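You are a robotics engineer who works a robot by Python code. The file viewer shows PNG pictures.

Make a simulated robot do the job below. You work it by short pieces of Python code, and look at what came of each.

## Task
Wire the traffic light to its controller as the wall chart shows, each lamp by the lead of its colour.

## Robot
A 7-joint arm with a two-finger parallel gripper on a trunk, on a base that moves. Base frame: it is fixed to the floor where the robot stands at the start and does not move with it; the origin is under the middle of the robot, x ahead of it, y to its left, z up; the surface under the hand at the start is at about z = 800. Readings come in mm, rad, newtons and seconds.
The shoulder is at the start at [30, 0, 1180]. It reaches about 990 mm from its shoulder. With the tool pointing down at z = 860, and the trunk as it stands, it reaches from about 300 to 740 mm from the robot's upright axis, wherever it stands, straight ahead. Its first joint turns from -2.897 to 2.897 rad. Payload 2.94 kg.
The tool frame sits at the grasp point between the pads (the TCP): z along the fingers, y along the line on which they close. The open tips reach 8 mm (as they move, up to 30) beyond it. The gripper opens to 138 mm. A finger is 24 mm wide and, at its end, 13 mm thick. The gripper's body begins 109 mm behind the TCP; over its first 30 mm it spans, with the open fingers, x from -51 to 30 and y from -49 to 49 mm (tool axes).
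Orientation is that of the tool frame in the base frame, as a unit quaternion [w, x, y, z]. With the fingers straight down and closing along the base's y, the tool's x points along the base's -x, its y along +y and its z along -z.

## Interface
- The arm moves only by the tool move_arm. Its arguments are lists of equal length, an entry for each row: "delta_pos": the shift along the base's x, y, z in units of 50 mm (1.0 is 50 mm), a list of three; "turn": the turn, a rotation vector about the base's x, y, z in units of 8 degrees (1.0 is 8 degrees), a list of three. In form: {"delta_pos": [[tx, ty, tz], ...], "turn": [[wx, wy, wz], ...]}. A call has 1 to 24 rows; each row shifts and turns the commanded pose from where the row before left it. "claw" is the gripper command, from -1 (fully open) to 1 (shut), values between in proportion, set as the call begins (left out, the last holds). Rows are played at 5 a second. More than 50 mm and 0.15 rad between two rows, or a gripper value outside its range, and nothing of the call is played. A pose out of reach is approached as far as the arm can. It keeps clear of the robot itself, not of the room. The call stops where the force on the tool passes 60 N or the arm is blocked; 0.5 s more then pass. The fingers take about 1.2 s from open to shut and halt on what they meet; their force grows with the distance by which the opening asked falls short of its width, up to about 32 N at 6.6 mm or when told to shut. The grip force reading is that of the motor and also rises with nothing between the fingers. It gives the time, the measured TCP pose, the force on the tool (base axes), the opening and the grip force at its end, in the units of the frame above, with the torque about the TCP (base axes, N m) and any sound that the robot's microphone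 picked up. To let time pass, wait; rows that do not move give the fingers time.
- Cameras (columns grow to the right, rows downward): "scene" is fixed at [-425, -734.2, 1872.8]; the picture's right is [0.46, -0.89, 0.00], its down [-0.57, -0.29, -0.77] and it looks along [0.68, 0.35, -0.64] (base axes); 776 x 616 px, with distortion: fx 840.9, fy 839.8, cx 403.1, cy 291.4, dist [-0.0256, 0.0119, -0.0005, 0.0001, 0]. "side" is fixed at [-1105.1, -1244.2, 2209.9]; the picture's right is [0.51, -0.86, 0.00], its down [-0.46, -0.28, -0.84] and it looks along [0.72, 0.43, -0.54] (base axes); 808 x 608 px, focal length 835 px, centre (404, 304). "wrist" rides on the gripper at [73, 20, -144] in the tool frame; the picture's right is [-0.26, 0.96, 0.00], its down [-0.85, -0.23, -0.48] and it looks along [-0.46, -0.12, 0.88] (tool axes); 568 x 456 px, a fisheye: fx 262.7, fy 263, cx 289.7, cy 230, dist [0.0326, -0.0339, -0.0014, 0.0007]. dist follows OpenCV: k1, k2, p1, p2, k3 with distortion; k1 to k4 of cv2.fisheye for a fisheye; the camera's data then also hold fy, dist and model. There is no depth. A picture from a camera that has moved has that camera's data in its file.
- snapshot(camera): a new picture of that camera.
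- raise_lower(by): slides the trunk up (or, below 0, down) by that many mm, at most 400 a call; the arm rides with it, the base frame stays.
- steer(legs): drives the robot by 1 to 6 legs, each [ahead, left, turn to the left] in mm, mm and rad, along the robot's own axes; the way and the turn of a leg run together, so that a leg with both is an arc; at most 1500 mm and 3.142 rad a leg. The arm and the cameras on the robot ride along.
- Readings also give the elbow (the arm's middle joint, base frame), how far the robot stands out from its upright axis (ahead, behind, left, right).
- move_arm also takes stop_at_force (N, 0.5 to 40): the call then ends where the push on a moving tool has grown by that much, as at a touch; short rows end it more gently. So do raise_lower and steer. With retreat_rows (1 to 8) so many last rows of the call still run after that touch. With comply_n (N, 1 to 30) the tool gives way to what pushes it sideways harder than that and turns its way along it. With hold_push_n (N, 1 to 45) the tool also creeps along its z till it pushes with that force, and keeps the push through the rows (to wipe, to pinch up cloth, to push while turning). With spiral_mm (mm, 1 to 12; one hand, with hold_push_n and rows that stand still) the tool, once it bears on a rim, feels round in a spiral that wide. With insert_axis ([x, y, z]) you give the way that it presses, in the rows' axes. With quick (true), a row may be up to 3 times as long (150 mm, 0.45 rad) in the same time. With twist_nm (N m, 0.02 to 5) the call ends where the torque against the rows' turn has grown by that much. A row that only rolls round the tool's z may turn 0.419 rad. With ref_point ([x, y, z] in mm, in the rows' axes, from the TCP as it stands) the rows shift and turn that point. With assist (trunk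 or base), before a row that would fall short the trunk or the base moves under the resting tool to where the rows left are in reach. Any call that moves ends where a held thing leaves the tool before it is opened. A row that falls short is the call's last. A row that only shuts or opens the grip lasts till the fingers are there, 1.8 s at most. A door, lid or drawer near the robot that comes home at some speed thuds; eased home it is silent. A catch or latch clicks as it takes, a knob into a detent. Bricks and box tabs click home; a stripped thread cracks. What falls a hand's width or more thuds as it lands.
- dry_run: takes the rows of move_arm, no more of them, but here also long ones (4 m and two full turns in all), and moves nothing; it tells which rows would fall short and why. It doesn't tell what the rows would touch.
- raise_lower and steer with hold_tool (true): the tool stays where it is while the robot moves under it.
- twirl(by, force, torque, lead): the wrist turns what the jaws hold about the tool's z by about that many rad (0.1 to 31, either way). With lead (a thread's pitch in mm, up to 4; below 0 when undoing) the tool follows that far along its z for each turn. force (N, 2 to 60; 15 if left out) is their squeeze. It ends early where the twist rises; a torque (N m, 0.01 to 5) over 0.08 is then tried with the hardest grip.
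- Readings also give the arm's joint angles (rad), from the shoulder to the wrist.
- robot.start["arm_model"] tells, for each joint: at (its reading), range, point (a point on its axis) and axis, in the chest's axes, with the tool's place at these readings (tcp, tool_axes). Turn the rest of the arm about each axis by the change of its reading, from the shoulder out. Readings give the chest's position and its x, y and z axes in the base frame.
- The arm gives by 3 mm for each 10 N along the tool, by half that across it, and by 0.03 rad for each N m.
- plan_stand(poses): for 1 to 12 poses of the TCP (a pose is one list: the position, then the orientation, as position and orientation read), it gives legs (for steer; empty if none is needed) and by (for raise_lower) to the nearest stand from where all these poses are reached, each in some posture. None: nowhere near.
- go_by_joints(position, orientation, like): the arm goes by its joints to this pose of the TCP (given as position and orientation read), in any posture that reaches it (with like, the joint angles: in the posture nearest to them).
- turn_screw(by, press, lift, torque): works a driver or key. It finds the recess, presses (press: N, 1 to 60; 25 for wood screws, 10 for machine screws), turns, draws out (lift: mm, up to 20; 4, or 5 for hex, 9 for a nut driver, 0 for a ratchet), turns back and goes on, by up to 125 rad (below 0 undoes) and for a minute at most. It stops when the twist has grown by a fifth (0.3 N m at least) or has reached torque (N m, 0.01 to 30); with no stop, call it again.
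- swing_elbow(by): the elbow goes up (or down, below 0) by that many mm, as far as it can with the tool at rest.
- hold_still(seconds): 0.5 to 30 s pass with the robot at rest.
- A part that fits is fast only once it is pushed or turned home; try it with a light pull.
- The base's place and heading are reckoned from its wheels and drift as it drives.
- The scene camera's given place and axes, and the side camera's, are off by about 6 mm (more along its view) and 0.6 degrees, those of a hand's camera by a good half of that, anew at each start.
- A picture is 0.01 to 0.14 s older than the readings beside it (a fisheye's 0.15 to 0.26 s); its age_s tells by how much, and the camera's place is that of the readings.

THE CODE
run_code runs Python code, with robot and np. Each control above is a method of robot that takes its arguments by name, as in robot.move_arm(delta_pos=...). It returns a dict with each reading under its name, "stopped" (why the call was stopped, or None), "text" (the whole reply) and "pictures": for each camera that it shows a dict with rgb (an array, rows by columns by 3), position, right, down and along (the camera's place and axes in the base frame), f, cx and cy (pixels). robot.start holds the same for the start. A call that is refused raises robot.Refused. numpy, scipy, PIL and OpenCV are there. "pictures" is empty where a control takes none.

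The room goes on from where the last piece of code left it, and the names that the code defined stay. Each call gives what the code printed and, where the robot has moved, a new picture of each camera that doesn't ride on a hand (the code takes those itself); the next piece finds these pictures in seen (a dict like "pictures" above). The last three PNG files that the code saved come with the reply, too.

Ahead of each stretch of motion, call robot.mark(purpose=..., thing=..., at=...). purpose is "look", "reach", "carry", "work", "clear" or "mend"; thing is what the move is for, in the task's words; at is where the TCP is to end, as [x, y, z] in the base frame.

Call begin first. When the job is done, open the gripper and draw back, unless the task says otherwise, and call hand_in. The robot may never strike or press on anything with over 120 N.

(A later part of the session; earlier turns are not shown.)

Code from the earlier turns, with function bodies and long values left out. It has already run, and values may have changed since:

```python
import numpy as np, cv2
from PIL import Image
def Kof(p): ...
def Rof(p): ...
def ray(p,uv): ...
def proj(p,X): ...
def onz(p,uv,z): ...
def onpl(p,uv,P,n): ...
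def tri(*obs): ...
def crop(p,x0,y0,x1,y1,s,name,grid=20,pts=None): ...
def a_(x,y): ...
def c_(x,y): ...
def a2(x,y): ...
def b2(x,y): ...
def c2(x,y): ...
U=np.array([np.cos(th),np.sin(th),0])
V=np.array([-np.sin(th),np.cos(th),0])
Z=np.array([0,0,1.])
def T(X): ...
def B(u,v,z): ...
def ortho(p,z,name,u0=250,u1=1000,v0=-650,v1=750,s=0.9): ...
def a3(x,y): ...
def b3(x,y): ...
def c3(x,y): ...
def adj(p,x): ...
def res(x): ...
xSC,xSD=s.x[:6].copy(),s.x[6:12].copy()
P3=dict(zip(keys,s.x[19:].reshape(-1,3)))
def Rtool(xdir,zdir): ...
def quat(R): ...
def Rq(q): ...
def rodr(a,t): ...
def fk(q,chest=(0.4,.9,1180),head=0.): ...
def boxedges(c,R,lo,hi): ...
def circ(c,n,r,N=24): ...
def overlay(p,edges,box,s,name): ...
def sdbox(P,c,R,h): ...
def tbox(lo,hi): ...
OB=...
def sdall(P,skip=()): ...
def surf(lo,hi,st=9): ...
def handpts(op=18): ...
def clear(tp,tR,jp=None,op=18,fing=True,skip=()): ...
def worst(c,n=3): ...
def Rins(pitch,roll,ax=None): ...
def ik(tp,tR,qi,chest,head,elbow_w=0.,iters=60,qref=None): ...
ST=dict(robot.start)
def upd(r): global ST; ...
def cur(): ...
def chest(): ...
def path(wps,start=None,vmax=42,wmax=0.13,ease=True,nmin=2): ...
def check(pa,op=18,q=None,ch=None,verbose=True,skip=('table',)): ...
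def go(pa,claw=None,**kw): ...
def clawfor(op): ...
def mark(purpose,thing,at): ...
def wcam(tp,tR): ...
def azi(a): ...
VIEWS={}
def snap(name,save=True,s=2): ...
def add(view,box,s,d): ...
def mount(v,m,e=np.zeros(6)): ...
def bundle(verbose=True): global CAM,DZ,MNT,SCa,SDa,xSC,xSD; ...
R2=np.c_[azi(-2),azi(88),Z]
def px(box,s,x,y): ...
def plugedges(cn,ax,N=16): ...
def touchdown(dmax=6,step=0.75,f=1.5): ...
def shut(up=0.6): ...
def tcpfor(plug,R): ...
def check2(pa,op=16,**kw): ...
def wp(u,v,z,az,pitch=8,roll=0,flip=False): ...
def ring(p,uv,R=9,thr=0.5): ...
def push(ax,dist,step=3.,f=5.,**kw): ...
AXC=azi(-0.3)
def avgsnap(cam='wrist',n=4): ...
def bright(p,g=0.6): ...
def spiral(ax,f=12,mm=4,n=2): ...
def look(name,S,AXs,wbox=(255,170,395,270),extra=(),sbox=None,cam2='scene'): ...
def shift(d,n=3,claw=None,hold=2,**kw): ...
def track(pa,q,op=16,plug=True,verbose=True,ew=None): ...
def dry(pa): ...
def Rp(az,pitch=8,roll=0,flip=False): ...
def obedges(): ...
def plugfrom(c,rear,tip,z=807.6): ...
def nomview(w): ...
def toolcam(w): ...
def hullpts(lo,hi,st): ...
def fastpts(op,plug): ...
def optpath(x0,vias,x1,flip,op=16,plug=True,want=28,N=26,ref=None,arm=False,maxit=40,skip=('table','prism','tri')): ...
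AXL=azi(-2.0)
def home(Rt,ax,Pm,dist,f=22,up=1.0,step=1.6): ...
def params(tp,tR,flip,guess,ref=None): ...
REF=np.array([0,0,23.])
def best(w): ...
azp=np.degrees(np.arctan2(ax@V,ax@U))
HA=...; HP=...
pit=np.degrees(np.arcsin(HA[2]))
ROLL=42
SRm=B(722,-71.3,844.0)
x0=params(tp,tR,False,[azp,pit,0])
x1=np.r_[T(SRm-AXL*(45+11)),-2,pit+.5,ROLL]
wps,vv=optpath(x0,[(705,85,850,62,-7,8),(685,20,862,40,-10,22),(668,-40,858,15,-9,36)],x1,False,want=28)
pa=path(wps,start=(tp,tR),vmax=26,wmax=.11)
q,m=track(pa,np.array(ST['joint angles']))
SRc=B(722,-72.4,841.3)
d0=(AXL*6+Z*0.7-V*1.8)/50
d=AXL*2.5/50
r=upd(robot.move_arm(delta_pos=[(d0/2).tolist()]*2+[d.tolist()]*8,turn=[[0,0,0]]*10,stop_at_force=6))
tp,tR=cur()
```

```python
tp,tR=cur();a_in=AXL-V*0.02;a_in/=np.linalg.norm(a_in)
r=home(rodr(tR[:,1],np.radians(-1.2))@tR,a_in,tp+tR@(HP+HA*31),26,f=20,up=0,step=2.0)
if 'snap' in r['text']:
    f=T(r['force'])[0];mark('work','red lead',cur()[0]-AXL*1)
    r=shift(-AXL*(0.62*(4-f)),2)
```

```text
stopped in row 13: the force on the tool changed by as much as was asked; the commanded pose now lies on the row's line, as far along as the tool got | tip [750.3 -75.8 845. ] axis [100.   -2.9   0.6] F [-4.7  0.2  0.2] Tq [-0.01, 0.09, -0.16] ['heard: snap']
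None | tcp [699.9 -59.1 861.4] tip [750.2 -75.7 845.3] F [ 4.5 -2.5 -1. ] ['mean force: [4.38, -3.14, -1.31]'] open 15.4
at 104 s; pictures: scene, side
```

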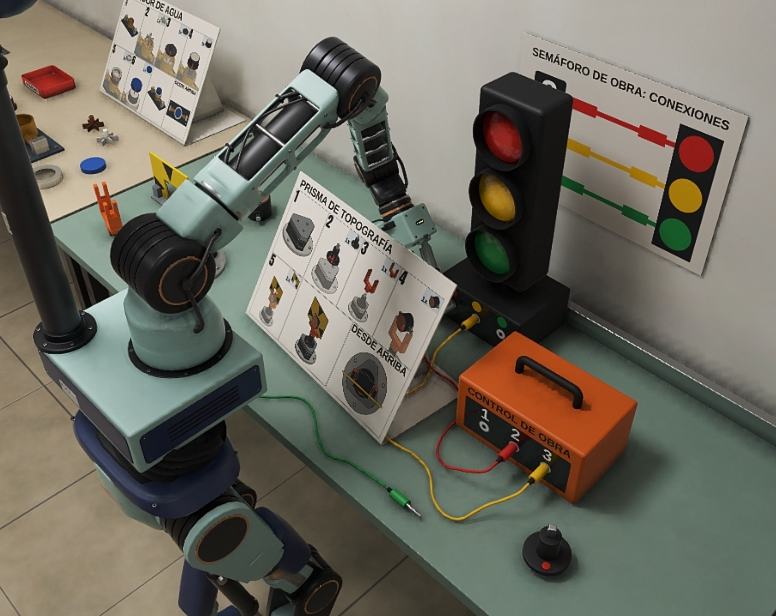

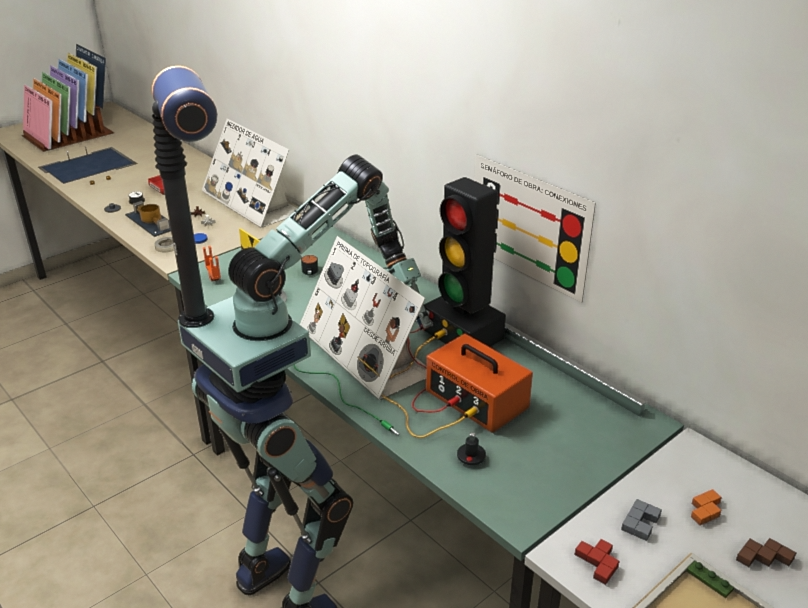

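```python
OB['rplugL']=(B(722,-74,843)-AXL*24,R2,np.array([24,8.5,8.5]))
tp,tR=cur();p1=tp-tR[:,2]*32-AXL*6
x0=params(p1,tR,False,[-2,-4,42],REF)
gb=P3['gbody'].copy();gb[2]=807.6;gax=P3['gtip']-P3['gbody'];gax[2]=0;gax/=np.linalg.norm(gax);gaz=np.degrees(np.arctan2(gax@V,gax@U));print(T(gb),gaz)
RG=Rp(gaz,8);TG=gb-gax*2-RG[:,2]*23
x1=params(TG-RG[:,2]*50,RG,False,[gaz,8,0],REF)
wps,vv=optpath(x0,[(700,0,950,-12,-8,35),(690,0,1080,-28,-3,18),(590,-80,1125,-48,2,3),(470,-200,1060,-68,5,0),(380,-270,950,-85,7,0)],x1,False,op=28,plug=False,want=35,ref=REF,N=32)
pa=path([(p1,tR)]+wps,vmax=44,wmax=.13);q,m=track(pa,np.array(ST['joint angles']),28,False);print(m);dry(pa)
```

```text
[ 351.1 -287.4  807.6] -92.27617893060568
cost 151.3403606924169 vias [[671.0, -55.0, 969.0, -25.0, -5.0, 39.0], [635.0, -78.0, 1069.0, -36.0, 1.0, 31.0], [561.0, -119.0, 1116.0, -49.0, 4.0, 22.0], [478.0, -169.0, 1069.0, -63.0, 6.0, 14.0], [413.0, -223.0, 968.0, -77.0, 7.0, 7.0]]
0 [700. -59. 861.] [('fing-rplugL', 2), ('fing-base', 6), ('fing-yplugL', 25)] q [ 0.05  1.03  0.38  1.64 -1.15  1.2   1.06] 
1 [697. -40. 879.] [('fing-base', 11), ('fing-rplugL', 15), ('cam-card', 43)] q [ 0.03  1.    0.4   1.65 -1.12  1.24  1.06] 
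2 [694. -38. 904.] [('fing-base', 20), ('fing-rplugL', 27), ('cam-card', 37)] q [ 0.05  0.97  0.42  1.61 -1.03  1.31  1.05] 
3 [690. -38. 930.] [('fing-base', 25), ('cam-card', 34), ('fing-visor', 39)] q [ 0.07  0.95  0.44  1.55 -0.94  1.39  1.04] 
4 [684. -40. 960.] [('cam-card', 40), ('fing-base', 45), ('fing-visor', 47)] q [ 0.1   0.91  0.45  1.5  -0.85  1.47  1.04] 
5 [676. -44. 999.] [('body-col', 49), ('body-visor', 52), ('fing-visor', 52)] q [ 0.14  0.83  0.47  1.5  -0.77  1.51  1.04] 
6 [ 665.  -52. 1038.] [('body-col', 42), ('fing-card', 53), ('body-visor', 53)] q [ 0.2   0.72  0.49  1.56 -0.72  1.51  1.04] 
7 [ 649.  -63. 1075.] [('body-visor', 35), ('fing-card', 37), ('body-col', 49)] q [ 0.27  0.59  0.51  1.63 -0.67  1.48  1.03] 
8 [ 627.  -77. 1107.] [('fing-card', 35), ('body-visor', 42), ('body-col', 58)] q [ 0.35  0.46  0.53  1.71 -0.6   1.45  1.01] 
9 [ 598.  -94. 1129.] [('fing-card', 35), ('body-visor', 58), ('body-col', 72)] q [ 0.45  0.32  0.53  1.8  -0.52  1.4   0.98] 
10 [ 563. -114. 1137.] [('fing-card', 36), ('body-visor', 91), ('body-col', 107)] q [ 0.56  0.2   0.51  1.9  -0.43  1.32  0.94] 
11 [ 528. -134. 1127.] [('fing-card', 34), ('fing-gusR', 93), ('body-visor', 121)] q [ 0.65  0.11  0.47  2.02 -0.36  1.22  0.91] 
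12 [ 498. -153. 1106.] [('fing-card', 43), ('fing-gusR', 77), ('body-card', 135)] q [ 0.71  0.05  0.43  2.13 -0.32  1.1   0.88] 
13 [ 472. -171. 1080.] [('fing-card', 49), ('fing-gusR', 67), ('body-card', 116)] q [ 0.77  0.03  0.37  2.23 -0.31  0.98  0.88] 
14 [ 451. -189. 1049.] [('fing-card', 51), ('fing-gusR', 64), ('body-card', 97)] q [ 0.82  0.05  0.32  2.31 -0.31  0.85  0.89] 
15 [ 431. -206. 1017.] [('fing-card', 52), ('fing-gusR', 70), ('body-card', 85)] q [ 0.87  0.09  0.27  2.37 -0.34  0.71  0.91] 
16 [ 412. -223.  985.] [('fing-card', 55), ('fing-gusR', 81), ('body-card', 88)] q [ 0.92  0.16  0.22  2.42 -0.38  0.57  0.95] 
17 [ 393. -239.  952.] [('fing-card', 60), ('body-card', 94), ('fing-gusR', 98)] q [ 0.96  0.24  0.15  2.46 -0.44  0.42  1.  ] 
18 [ 374. -256.  919.] [('fing-card', 69), ('cam-gusR', 94), ('body-card', 96)] q [ 0.98  0.34  0.07  2.48 -0.51  0.27  1.06] 
19 [ 359. -269.  893.] [('fing-card', 79), ('cam-gusR', 89), ('fing-cardfoot', 92)] q [ 0.99  0.42 -0.01  2.48 -0.56  0.15  1.1 ] 
20 [ 352. -275.  880.] [('fing-card', 85), ('cam-gusR', 90), ('fing-cardfoot', 93)] q [ 0.99  0.47 -0.05  2.48 -0.57  0.09  1.11] 
10.990842877965251
every row is in reach
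at 104 s; pictures: scene, side
```

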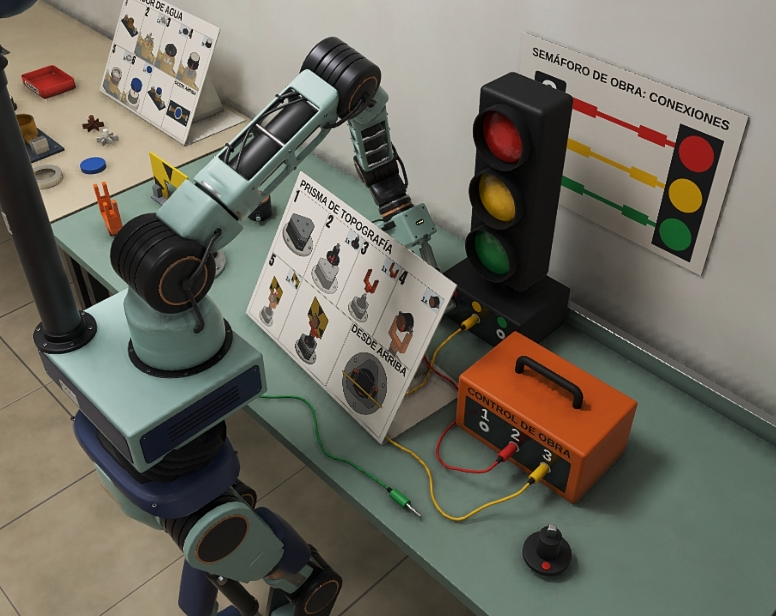

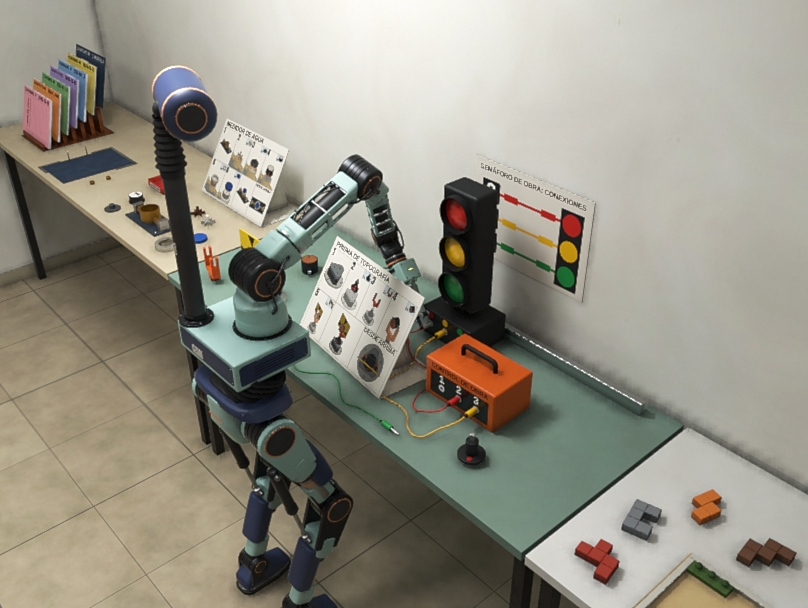

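```python
GP=2.0
RG=Rp(gaz,GP);TG=gb-gax*3-RG[:,2]*22.3
x1=params(TG-RG[:,2]*50,RG,False,[gaz,GP,0],REF)
wps,vv=optpath(x0,[(690,-25,960,-15,-6,38),(655,-50,1075,-30,-2,25),(570,-125,1118,-48,0,10),(480,-205,1065,-64,1,2),(400,-262,960,-80,2,0)],x1,False,op=28,plug=False,want=35,ref=REF,N=32)
pa=path([(p1,tR)]+wps,vmax=44,wmax=.13);q,m=track(pa,np.array(ST['joint angles']),28,False);print(m);dry(pa)
pb=path([(TG,RG)],start=(pa['P'][-1],pa['R'][-1]));q2,_=track(pb,q,28,False)
R=Rp(0,GP);pc=path([(B(375,-292,880),Rp(-65,GP)),(B(430,-305,880),Rp(-15,GP)),(B(466,-308,866),R)],start=(TG,RG));q3,_=track(pc,q2,16,False)
```

```text
cost 151.91263151439344 vias [[671.0, -55.0, 969.0, -25.0, -5.0, 39.0], [634.0, -77.0, 1071.0, -35.0, 0.0, 31.0], [559.0, -123.0, 1116.0, -49.0, 2.0, 22.0], [478.0, -176.0, 1068.0, -63.0, 3.0, 14.0], [413.0, -230.0, 967.0, -78.0, 2.0, 7.0]]
0 [700. -59. 861.] [('fing-rplugL', 2), ('fing-base', 6), ('fing-yplugL', 25)] q [ 0.05  1.03  0.38  1.64 -1.15  1.2   1.06] 
1 [697. -40. 879.] [('fing-base', 11), ('fing-rplugL', 15), ('cam-card', 43)] q [ 0.03  1.    0.4   1.65 -1.12  1.24  1.06] 
2 [694. -38. 904.] [('fing-base', 20), ('fing-rplugL', 27), ('cam-card', 37)] q [ 0.05  0.97  0.42  1.61 -1.03  1.31  1.04] 
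3 [689. -38. 930.] [('fing-base', 26), ('cam-card', 34), ('fing-visor', 39)] q [ 0.07  0.95  0.44  1.55 -0.94  1.39  1.03] 
4 [684. -40. 961.] [('cam-card', 41), ('fing-base', 46), ('fing-visor', 47)] q [ 0.1   0.91  0.45  1.5  -0.84  1.47  1.03] 
5 [ 675.  -44. 1001.] [('body-col', 49), ('fing-visor', 52), ('body-visor', 52)] q [ 0.14  0.83  0.47  1.5  -0.77  1.52  1.04] 
6 [ 664.  -52. 1041.] [('body-col', 43), ('fing-card', 52), ('body-visor', 53)] q [ 0.2   0.71  0.49  1.56 -0.71  1.52  1.04] 
7 [ 648.  -62. 1077.] [('body-visor', 35), ('fing-card', 36), ('body-col', 49)] q [ 0.27  0.59  0.52  1.63 -0.66  1.49  1.02] 
8 [ 626.  -77. 1109.] [('fing-card', 36), ('body-visor', 42), ('body-col', 57)] q [ 0.36  0.46  0.53  1.7  -0.59  1.45  0.99] 
9 [ 596.  -96. 1130.] [('fing-card', 35), ('body-visor', 56), ('body-col', 70)] q [ 0.46  0.33  0.53  1.78 -0.5   1.41  0.96] 
10 [ 562. -118. 1137.] [('fing-card', 37), ('body-visor', 88), ('body-col', 104)] q [ 0.57  0.22  0.51  1.88 -0.42  1.34  0.91] 
11 [ 529. -140. 1128.] [('fing-card', 34), ('fing-gusR', 93), ('body-visor', 116)] q [ 0.67  0.13  0.47  1.99 -0.35  1.25  0.87] 
12 [ 499. -160. 1107.] [('fing-card', 42), ('fing-gusR', 79), ('body-card', 136)] q [ 0.74  0.08  0.42  2.09 -0.3   1.14  0.84] 
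13 [ 474. -179. 1080.] [('fing-card', 48), ('fing-gusR', 70), ('body-card', 115)] q [ 0.8   0.07  0.37  2.18 -0.28  1.02  0.82] 
14 [ 452. -197. 1050.] [('fing-card', 50), ('fing-gusR', 69), ('body-card', 94)] q [ 0.86  0.1   0.32  2.25 -0.27  0.9   0.81] 
15 [ 432. -214. 1018.] [('fing-card', 53), ('fing-gusR', 77), ('body-card', 82)] q [ 0.91  0.14  0.27  2.31 -0.27  0.77  0.81] 
16 [ 413. -231.  986.] [('fing-card', 56), ('body-card', 88), ('fing-gusR', 89)] q [ 0.97  0.21  0.22  2.35 -0.28  0.64  0.8 ] 
17 [ 394. -247.  953.] [('fing-card', 63), ('body-card', 95), ('fing-ctl', 104)] q [ 1.03  0.28  0.17  2.38 -0.28  0.51  0.8 ] 
18 [ 374. -263.  920.] [('fing-card', 74), ('body-card', 100), ('fing-cardfoot', 102)] q [ 1.09  0.38  0.13  2.39 -0.28  0.38  0.78] 
19 [ 359. -276.  893.] [('fing-card', 85), ('fing-cardfoot', 95), ('cam-gusR', 106)] q [ 1.15  0.46  0.11  2.39 -0.28  0.29  0.76] 
20 [ 351. -282.  880.] [('fing-card', 91), ('fing-cardfoot', 96), ('cam-gusR', 108)] q [ 1.19  0.5   0.1   2.38 -0.27  0.24  0.75] 
11.017027264127353
every row is in reach
0 [ 351. -282.  880.] [('fing-card', 91), ('fing-cardfoot', 96), ('cam-gusR', 108)] q [ 1.19  0.5   0.1   2.38 -0.27  0.24  0.75] 
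1 [ 351. -282.  863.] [('fing-card', 87), ('fing-cardfoot', 90), ('cam-gusR', 101)] q [ 1.16  0.55  0.07  2.37 -0.29  0.19  0.76] 
2 [ 351. -283.  847.] [('fing-card', 84), ('fing-cardfoot', 87), ('cam-gusR', 96)] q [ 1.14  0.6   0.05  2.36 -0.3   0.15  0.77] 
3 [ 351. -284.  830.] [('fing-card', 81), ('fing-cardfoot', 83), ('body-card', 92)] q [ 1.12  0.66  0.02  2.35 -0.3   0.1   0.78] 
0 [ 351. -284.  830.] [('fing-card', 84), ('fing-cardfoot', 85), ('body-card', 92)] q [ 1.12  0.66  0.02  2.35 -0.3   0.1   0.78] 
1 [ 354. -285.  840.] [('fing-card', 84), ('fing-cardfoot', 87), ('body-card', 94)] q [ 1.14  0.63  0.05  2.35 -0.33  0.14  0.74] 
2 [ 360. -287.  858.] [('fing-card', 85), ('fing-cardfoot', 89), ('body-card', 99)] q [ 1.19  0.58  0.11  2.35 -0.38  0.2   0.66] 
3 [ 367. -289.  872.] [('fing-card', 86), ('fing-cardfoot', 92), ('fing-rplugC', 102)] q [ 1.24  0.54  0.18  2.34 -0.41  0.25  0.57] 
4 [ 373. -292.  880.] [('fing-card', 85), ('fing-cardfoot', 94), ('fing-rplugC', 100)] q [ 1.27  0.53  0.24  2.33 -0.44  0.29  0.48] 
5 [ 380. -294.  880.] [('fing-card', 83), ('fing-cardfoot', 93), ('fing-rplugC', 97)] q [ 1.3   0.54  0.28  2.31 -0.48  0.3   0.4 ] 
6 [ 387. -296.  880.] [('fing-card', 81), ('fing-cardfoot', 93), ('fing-rplugC', 94)] q [ 1.32  0.55  0.31  2.29 -0.52  0.32  0.32] 
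7 [ 394. -298.  880.] [('fing-card', 80), ('fing-rplugC', 90), ('fing-cardfoot', 93)] q [ 1.34  0.57  0.35  2.28 -0.55  0.34  0.23] 
8 [ 401. -300.  880.] [('fing-card', 80), ('fing-rplugC', 85), ('body-card', 93)] q [ 1.36  0.58  0.39  2.26 -0.59  0.36  0.15] 
9 [ 409. -301.  880.] [('fing-rplugC', 76), ('fing-card', 79), ('body-card', 87)] q [ 1.38  0.6   0.43  2.24 -0.62  0.38  0.06] 
10 [ 418. -303.  880.] [('fing-rplugC', 64), ('fing-card', 79), ('body-card', 81)] q [ 1.4   0.62  0.47  2.22 -0.65  0.41 -0.03] 
11 [ 429. -305.  880.] [('fing-rplugC', 52), ('body-card', 75), ('fing-ctl', 76)] q [ 1.41  0.64  0.5   2.19 -0.68  0.44 -0.12] 
12 [ 443. -306.  876.] [('fing-rplugC', 39), ('fing-ctl', 65), ('body-card', 67)] q [ 1.4   0.67  0.53  2.16 -0.71  0.46 -0.2 ] 
13 [ 458. -307.  870.] [('fing-rplugC', 30), ('fing-ctl', 52), ('body-card', 59)] q [ 1.38  0.71  0.55  2.12 -0.74  0.48 -0.25] 
14 [ 466. -308.  866.] [('fing-rplugC', 27), ('fing-ctl', 46), ('body-card', 56)] q [ 1.37  0.73  0.55  2.1  -0.76  0.49 -0.28]
at 104 s; pictures: scene, side
```

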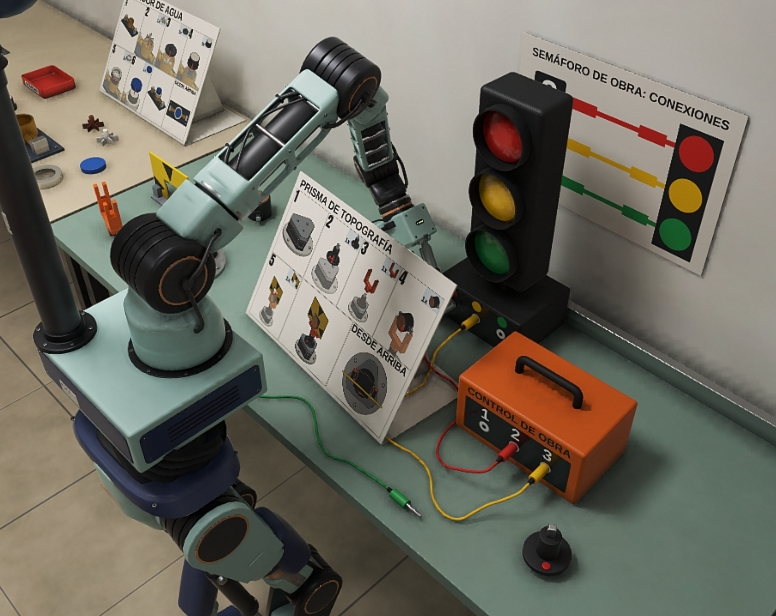

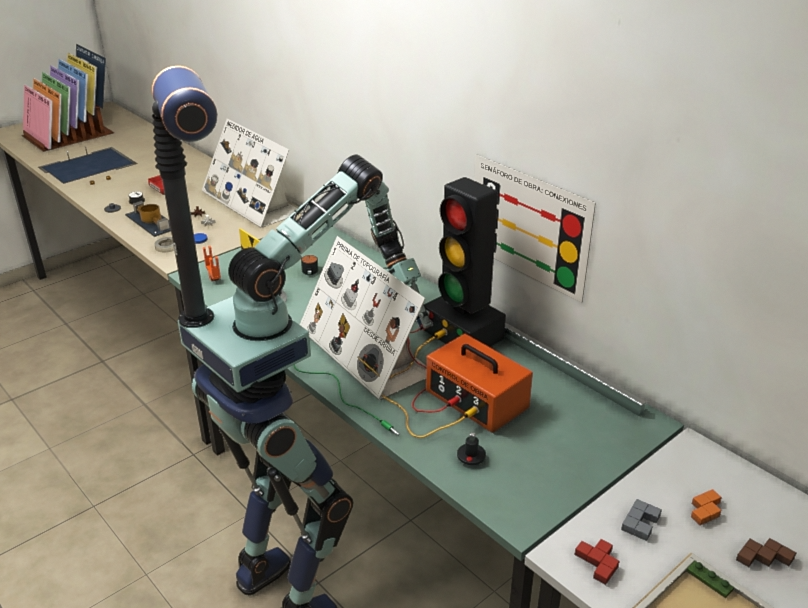

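```python
mark('clear','red lead',p1)
r=shift(AXL*2,1,claw=clawfor(28),hold=2)
tp,tR=cur()
pa=path([(p1,tR)]+wps,vmax=44,wmax=.13);q,m=track(pa,np.array(ST['joint angles']),28,False,verbose=1);print(m,len(pa['dp']))
if r['opening']>25 and m>6:
    mark('reach','green lead',pa['P'][-1]);r=go(pa)
    W25=avgsnap();VIEWS['w25']=W25;c=mount(W25,MNT)
    overlay(bright(c,.6),plugedges(gb,gax),(220,120,380,270),7,'a.png')
    Image.fromarray(bright(W25,.8)['rgb']).resize((1136,912),Image.BICUBIC).save('b.png')
```

```text
None | tcp [698.7 -56.6 860.8] tip [749.1 -73.2 844.6] F [-0.3 -0.1  0.1] ['mean force: [0.45, 0.0, -0.16]'] open 28.4
20 [ 351. -282.  880.] [('fing-card', 91), ('fing-cardfoot', 96), ('cam-gusR', 108)] q [ 1.18  0.5   0.1   2.38 -0.27  0.24  0.75] 
11.51292499540135 20
stopped None | T [ 349.6 -280.8  881.5] err [-1.6  1.1  1.6] rot [-0.1 -0.1  0.3] F [-0.2  0.7  0.1] open 28.4 0.0 q [1.169, 0.492, 0.079, 2.388, -0.23, 0.236, 0.7] chest [179.6, -26.6, 1180.7]
["joints allow a turn about the tool's z of: [3.665, -4.712]"]
at 109 s; pictures: scene, side, a.png, b.png
```

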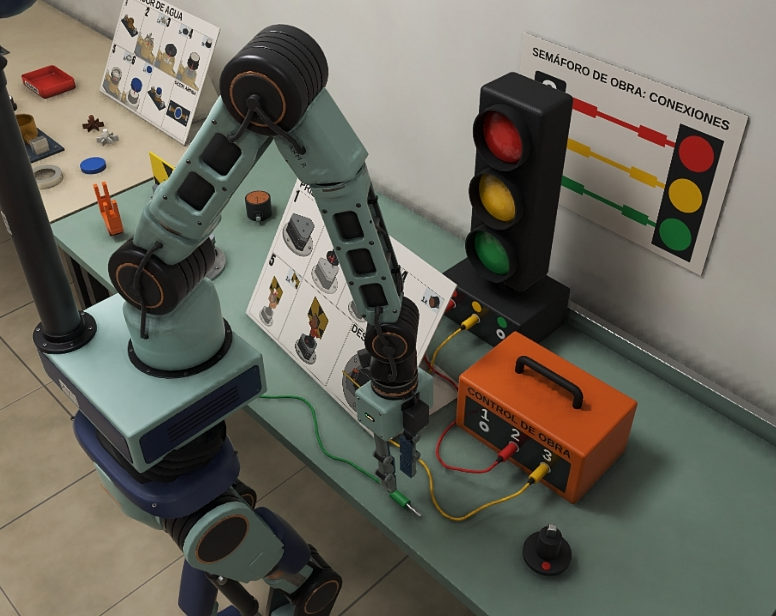

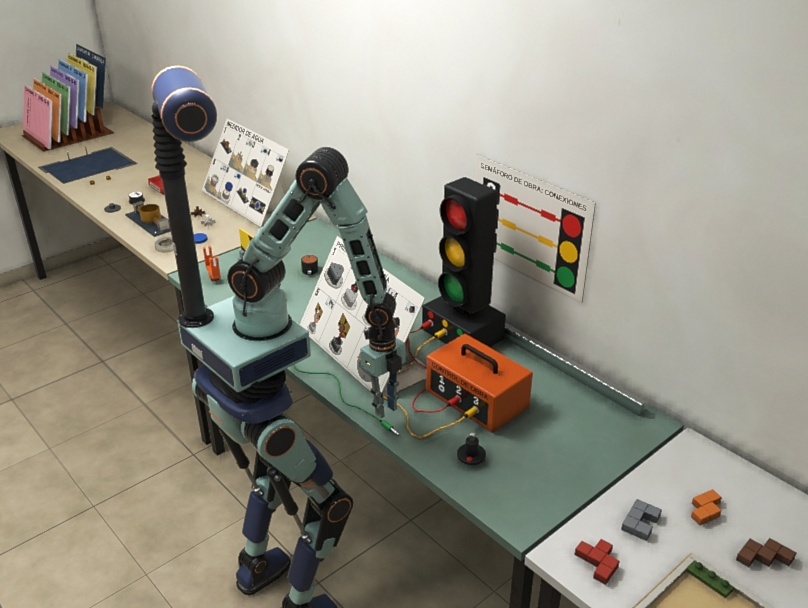

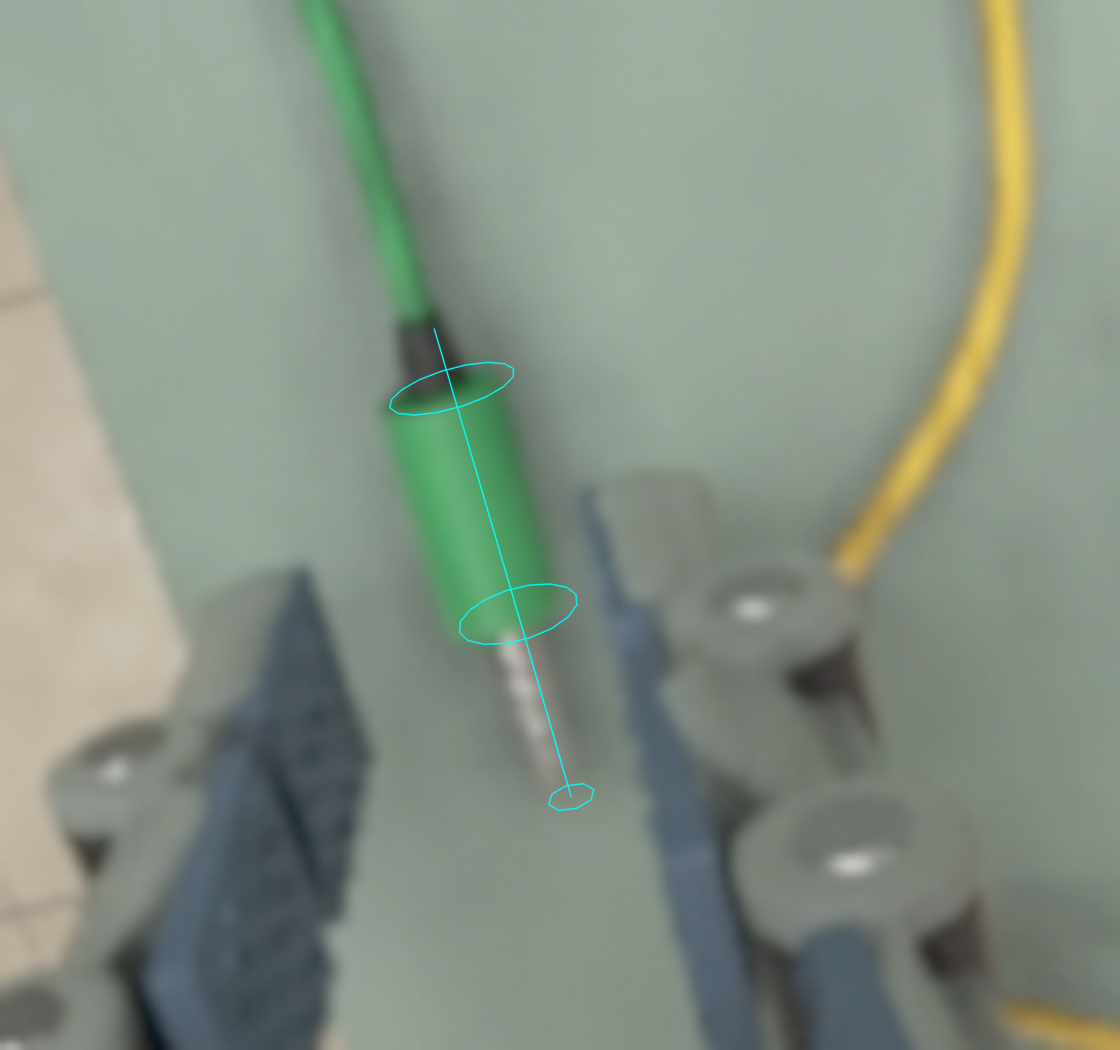

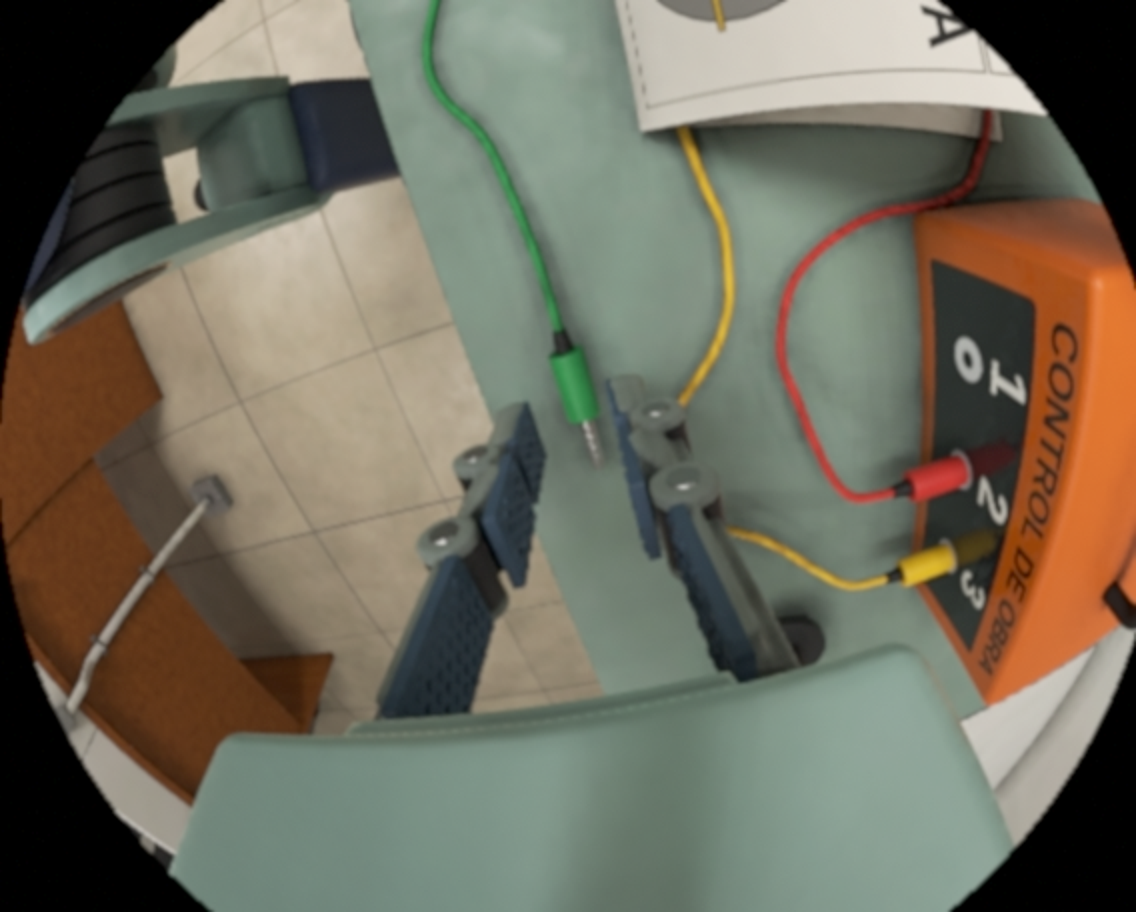

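```python
scn=adj(seen['scene'],xSC)
redm=(scn['rgb'][...,0].astype(int)-scn['rgb'][...,1]>50)&(scn['rgb'][...,2]>scn['rgb'][...,1]-22)
for u in ((850,497),(810,430),(781,350),(800,275),(870,218)):
    zs=np.arange(800,880,1.);Q=[onz(c,np.array(u)/2,z) for z in zs];uv=proj(scn,Q).round().astype(int);hit=[T(Q[i]).round().tolist() for i in range(len(zs)) if redm[uv[i,1],uv[i,0]]]
    print(u,hit[len(hit)//2] if hit else None,len(hit))
cen=onz(c,px((220,120),7,473,510),807.6);ax=gax;print(T(cen))
TG=cen-ax*3-RG[:,2]*22.3
mark('reach','green lead',TG)
pa=path([(TG+Z*2.5,RG)],start=nomview(W25),vmax=18);r=go(pa,claw=clawfor(28))
r=touchdown(7,0.7,2.5)
if r['stopped']:
    r=shut(0.3)
    W26=avgsnap();VIEWS['w26']=W26;tp,tR=best(W26)
    HP=tR.T@(cen-tp);print(HP);HP[1]=0;HA=tR.T@ax;HA[1]=0;HA/=np.linalg.norm(HA);print(HP,np.array2string(HA,precision=3))
    overlay(bright(toolcam(W26),.6),plugedges(HP,HA),(220,150,360,290),7,'a.png')
```

```text
(850, 497) [460.0, -365.0, 841.0] 4
(810, 430) [448.0, -333.0, 825.0] 7
(781, 350) [440.0, -293.0, 821.0] 31
(800, 275) [460.0, -267.0, 804.0] 9
(870, 218) [500.0, -248.0, 804.0] 4
[ 349.3 -287.8  807.6]
stopped None | T [ 350.7 -284.   833.7] err [ 1.2 -0.   1.3] rot [-0.2 -0.  -0.2] F [ 0.2  0.1 -0.2] open 28.4 0.1 q [1.11, 0.648, 0.014, 2.356, -0.239, 0.106, 0.723] chest [179.6, -26.8, 1180.7]
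["joints allow a turn about the tool's z of: [3.665, -4.712]"]
stopped in row 6: the force on the tool changed by as much as was asked; the commanded pose now lies on the row's line, as far along as the tool got [ 349.3 -284.1  829.3] [-0.3 -0.3  0.9]
None [ 349.3 -284.1  829.2] [-0.2  0.6 -0.5] 15.9 31.1
[-3.  -0.2 22. ]
[-3.  0. 22.] [-0.999  0.     0.038]
at 114 s; pictures: scene, side, a.png
```

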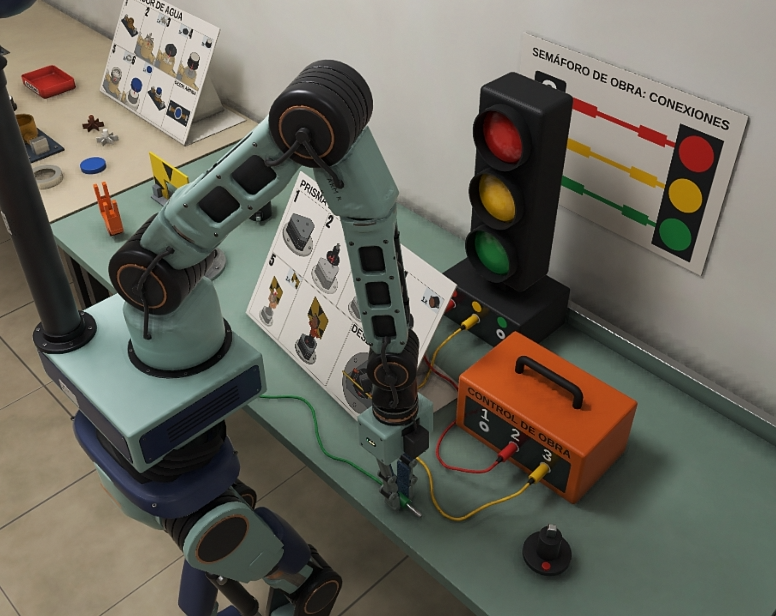

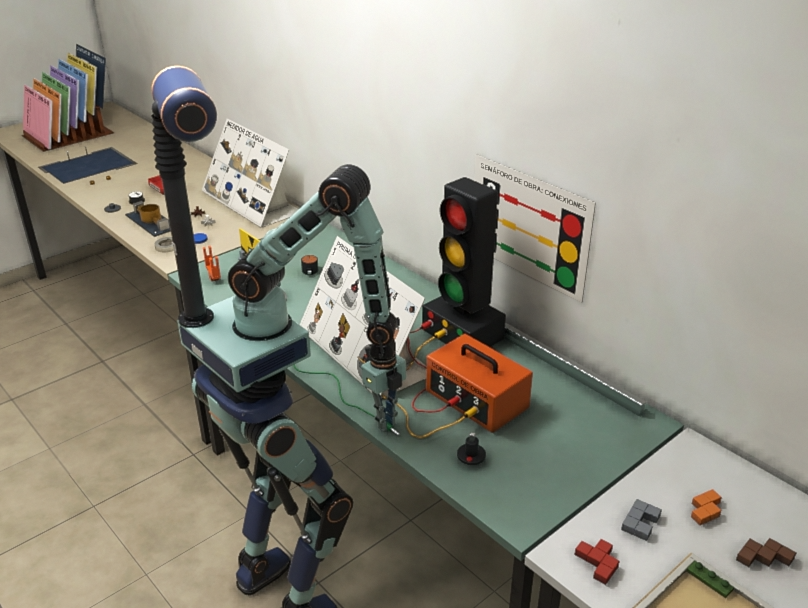

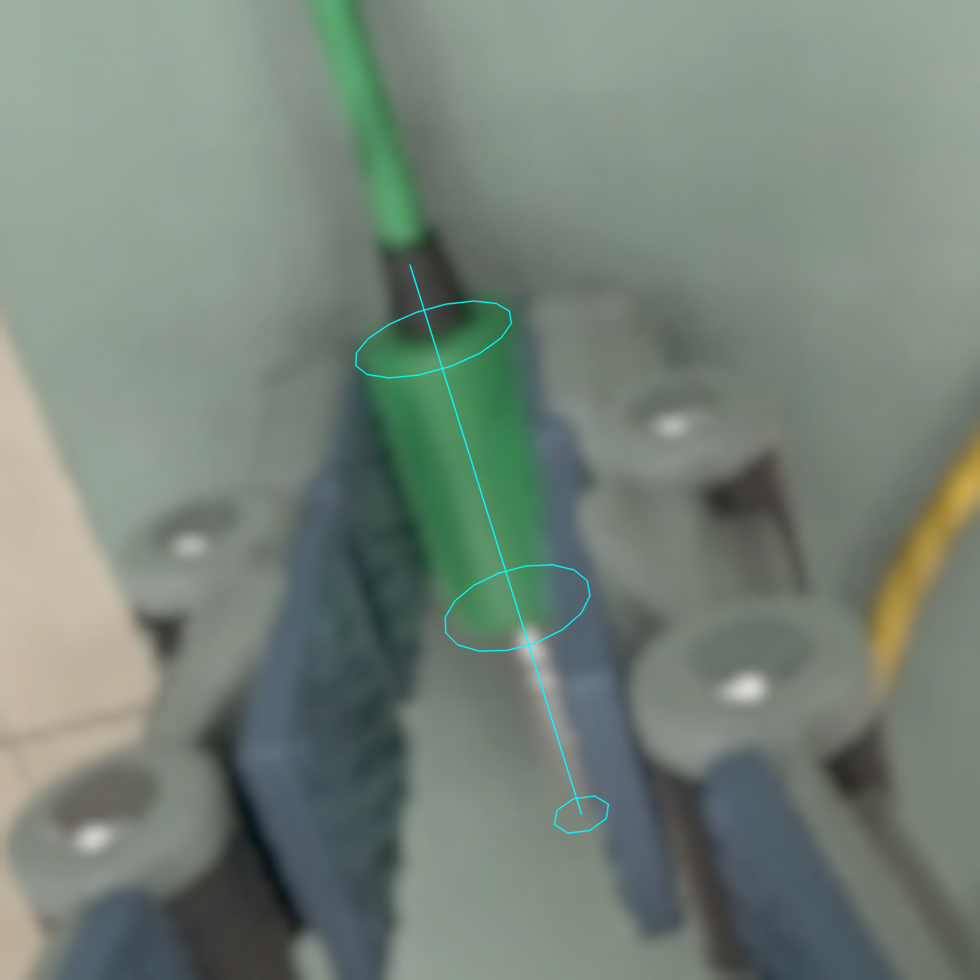

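```python
pit=np.degrees(np.arcsin(HA[2]))
S1=B(526.8,-308.2,843.8)
RI=Rins(pit+0.6,0,AXC)
pa=path([wp(368,-293,858,-72,pit),wp(425,-304,866,-22,pit),(tcpfor(S1-AXC*(45+12),RI),RI)],start=(tp,tR),vmax=30,wmax=.13)
q,m=track(pa,np.array(ST['joint angles']),16,True,verbose=1);print(m,len(pa['dp']));dry(pa)
if m>8:
    mark('carry','green lead',pa['P'][-1]);r=go(pa)
    c,sc=look('w27',P3['s1'],AXC,wbox=(240,180,380,310))
    print(T(nomview(VIEWS['w27'])[0]))
```

```text
14 [ 466. -308.  866.] [('plug-ctl', 13), ('fing-rplugC', 27), ('plug-rplugC', 43)] q [ 1.35  0.72  0.52  2.11 -0.71  0.46 -0.32] 
13.202165776428089 14
every row is in reach
stopped None | T [ 466.3 -306.   866.2] err [0.6 1.9 0.5] rot [-0.1 -0.   0.3] F [0.1 0.9 0.3] open 15.9 31.8 q [1.325, 0.709, 0.497, 2.112, -0.686, 0.449, -0.335] chest [179.7, -26.7, 1180.6]
["joints allow a turn about the tool's z of: [4.887, -3.142]"]
tip [ 515.4 -306.1  844.8] axis [100.   -0.    1.1] socket [ 527.  -308.1  841.4]
[ 467.5 -304.9  865.8]
at 117 s; pictures: scene, side, b.png, a.png
```

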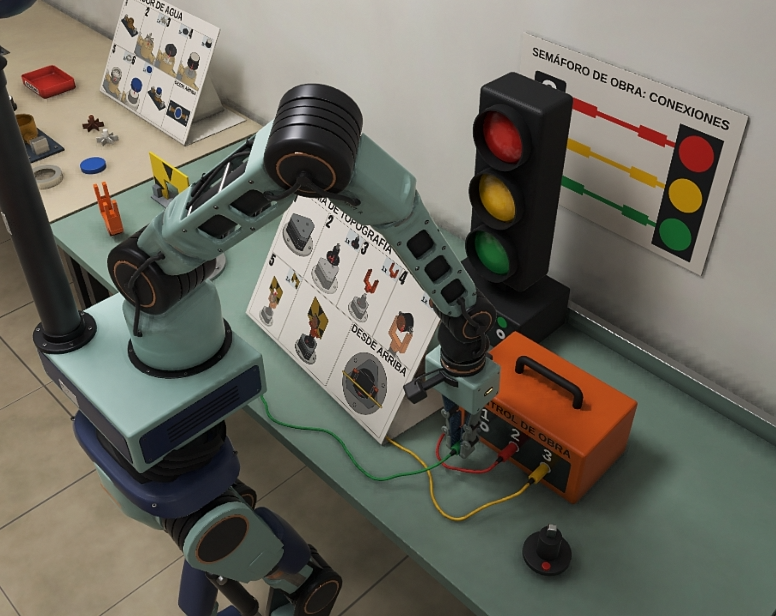

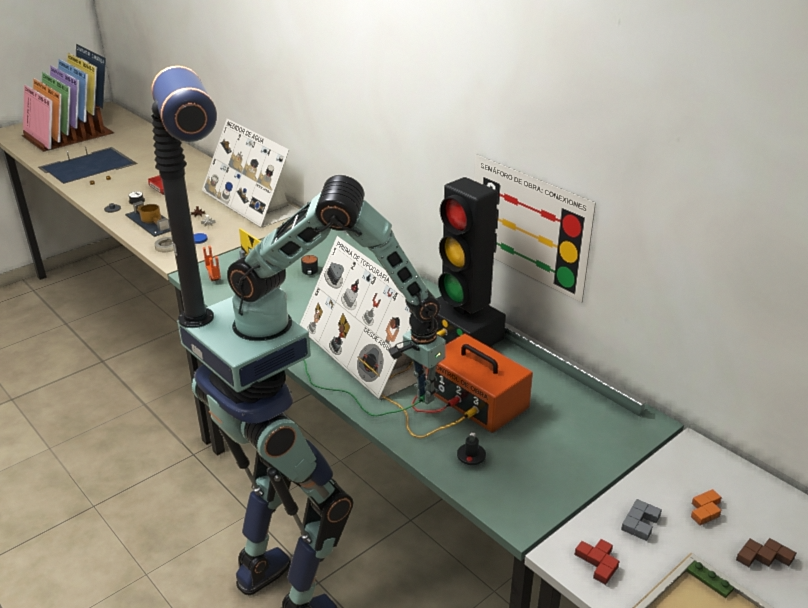

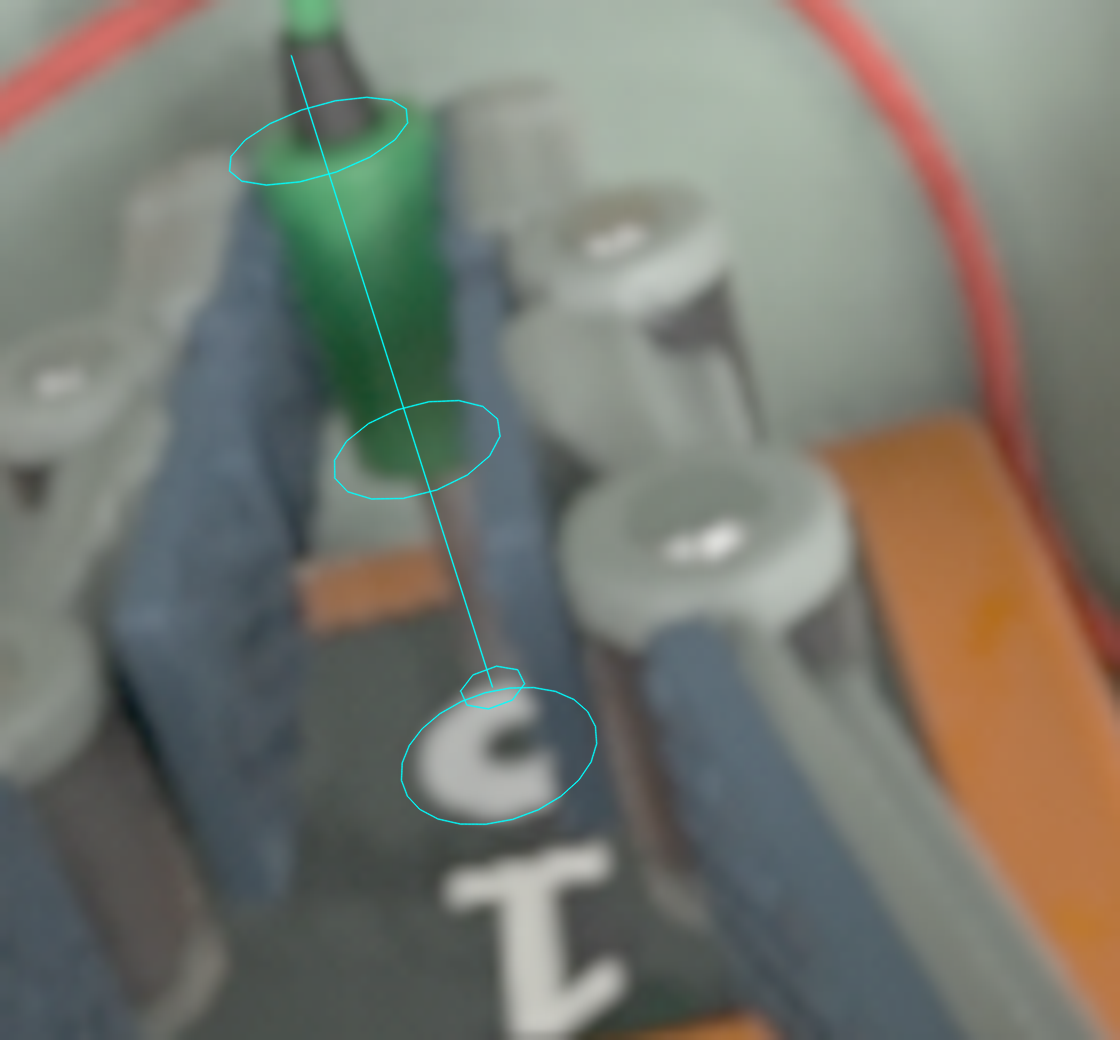

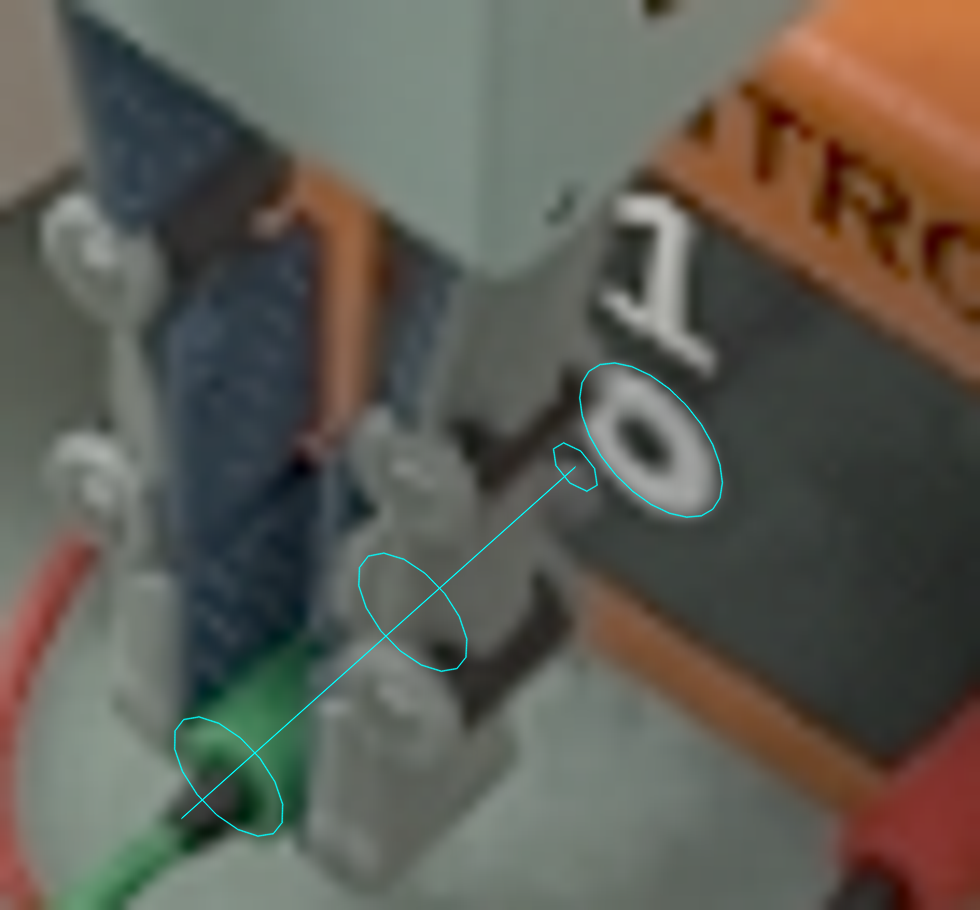

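```python
tp,tR=cur();mark('work','green lead',tp+AXC*39)
d0=(AXC*6-Z*0.8-V*1.3)/50;d=AXC*2.5/50
r=upd(robot.move_arm(delta_pos=[(d0/2).tolist()]*2+[d.tolist()]*8,turn=[[0,0,0]]*10,stop_at_force=6))
tp,tR=cur();tip=T(tp+tR@(HP+45*HA));print(r['stopped'],tip,T(r['force']),r['torque'])
if tip[0]>533:
    F_=T(r['force']);a_in=AXC+V*F_[1]*0.015+Z*F_[2]*0.015;a_in/=np.linalg.norm(a_in)
    r=home(rodr(tR[:,1],np.radians(-1.0))@tR,a_in,tp+tR@(HP+HA*31),553.5-tip[0]+12,f=20,up=0,step=2.0)
    if 'snap' in r['text']:
        f=T(r['force'])[0];mark('work','green lead',cur()[0]-AXC*1)
        r=shift(-AXC*(0.62*(4-f)),2)
```

```text
stopped in row 10: the force on the tool changed by as much as was asked; the commanded pose now lies on the row's line, as far along as the tool got [ 540.8 -308.1  845.8] [ 2.5  1.8 -0.6] [0.01, -0.04, 0.07]
None | tip [ 554.1 -308.3  845.2] axis [100.   -0.1   1.3] F [-11.2   2.1   4.4] Tq [0.12, 0.13, 0.05] ['heard: snap']
None | tcp [ 504.6 -308.3  866.1] tip [ 554.  -308.2  845.4] F [ 5.5 -0.7  0.9] ['mean force: [4.43, -1.62, 1.64]'] open 15.9
at 123 s; pictures: scene, side
```

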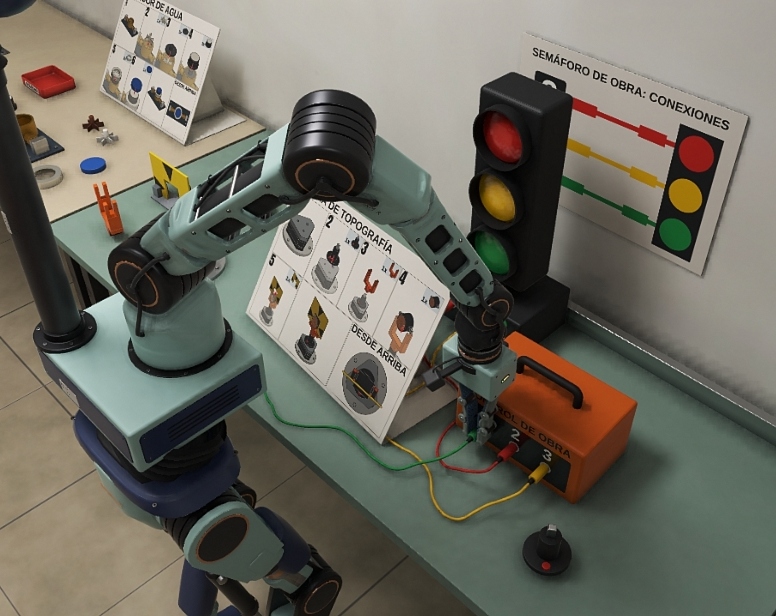

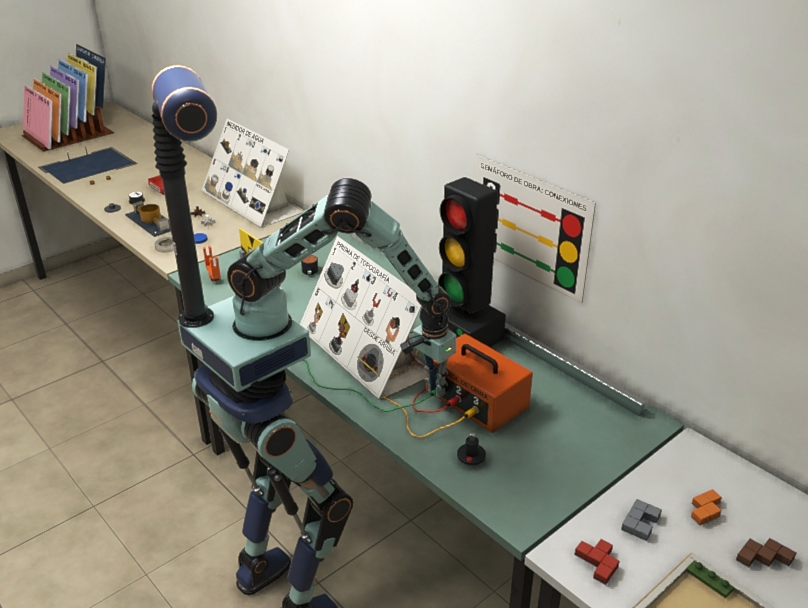

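```python
W28=avgsnap();VIEWS['w28']=W28;c=mount(W28,MNT)
Image.fromarray(bright(W28,.8)['rgb']).resize((1136,912),Image.BICUBIC).save('b.png')
scn=adj(avgsnap('scene'),xSC);ortho(scn,803,'a.png',u0=250,u1=620,v0=-480,v1=420,s=1.4)
print(proj(c,[B(375,v,807) for v in (0,100,200,300)]))
```

```text
[[536.3  29.7]
 [569.2  46.2]
 [589.   59.8]
 [601.7  70.5]]
at 123 s; pictures: b.png, a.png
```

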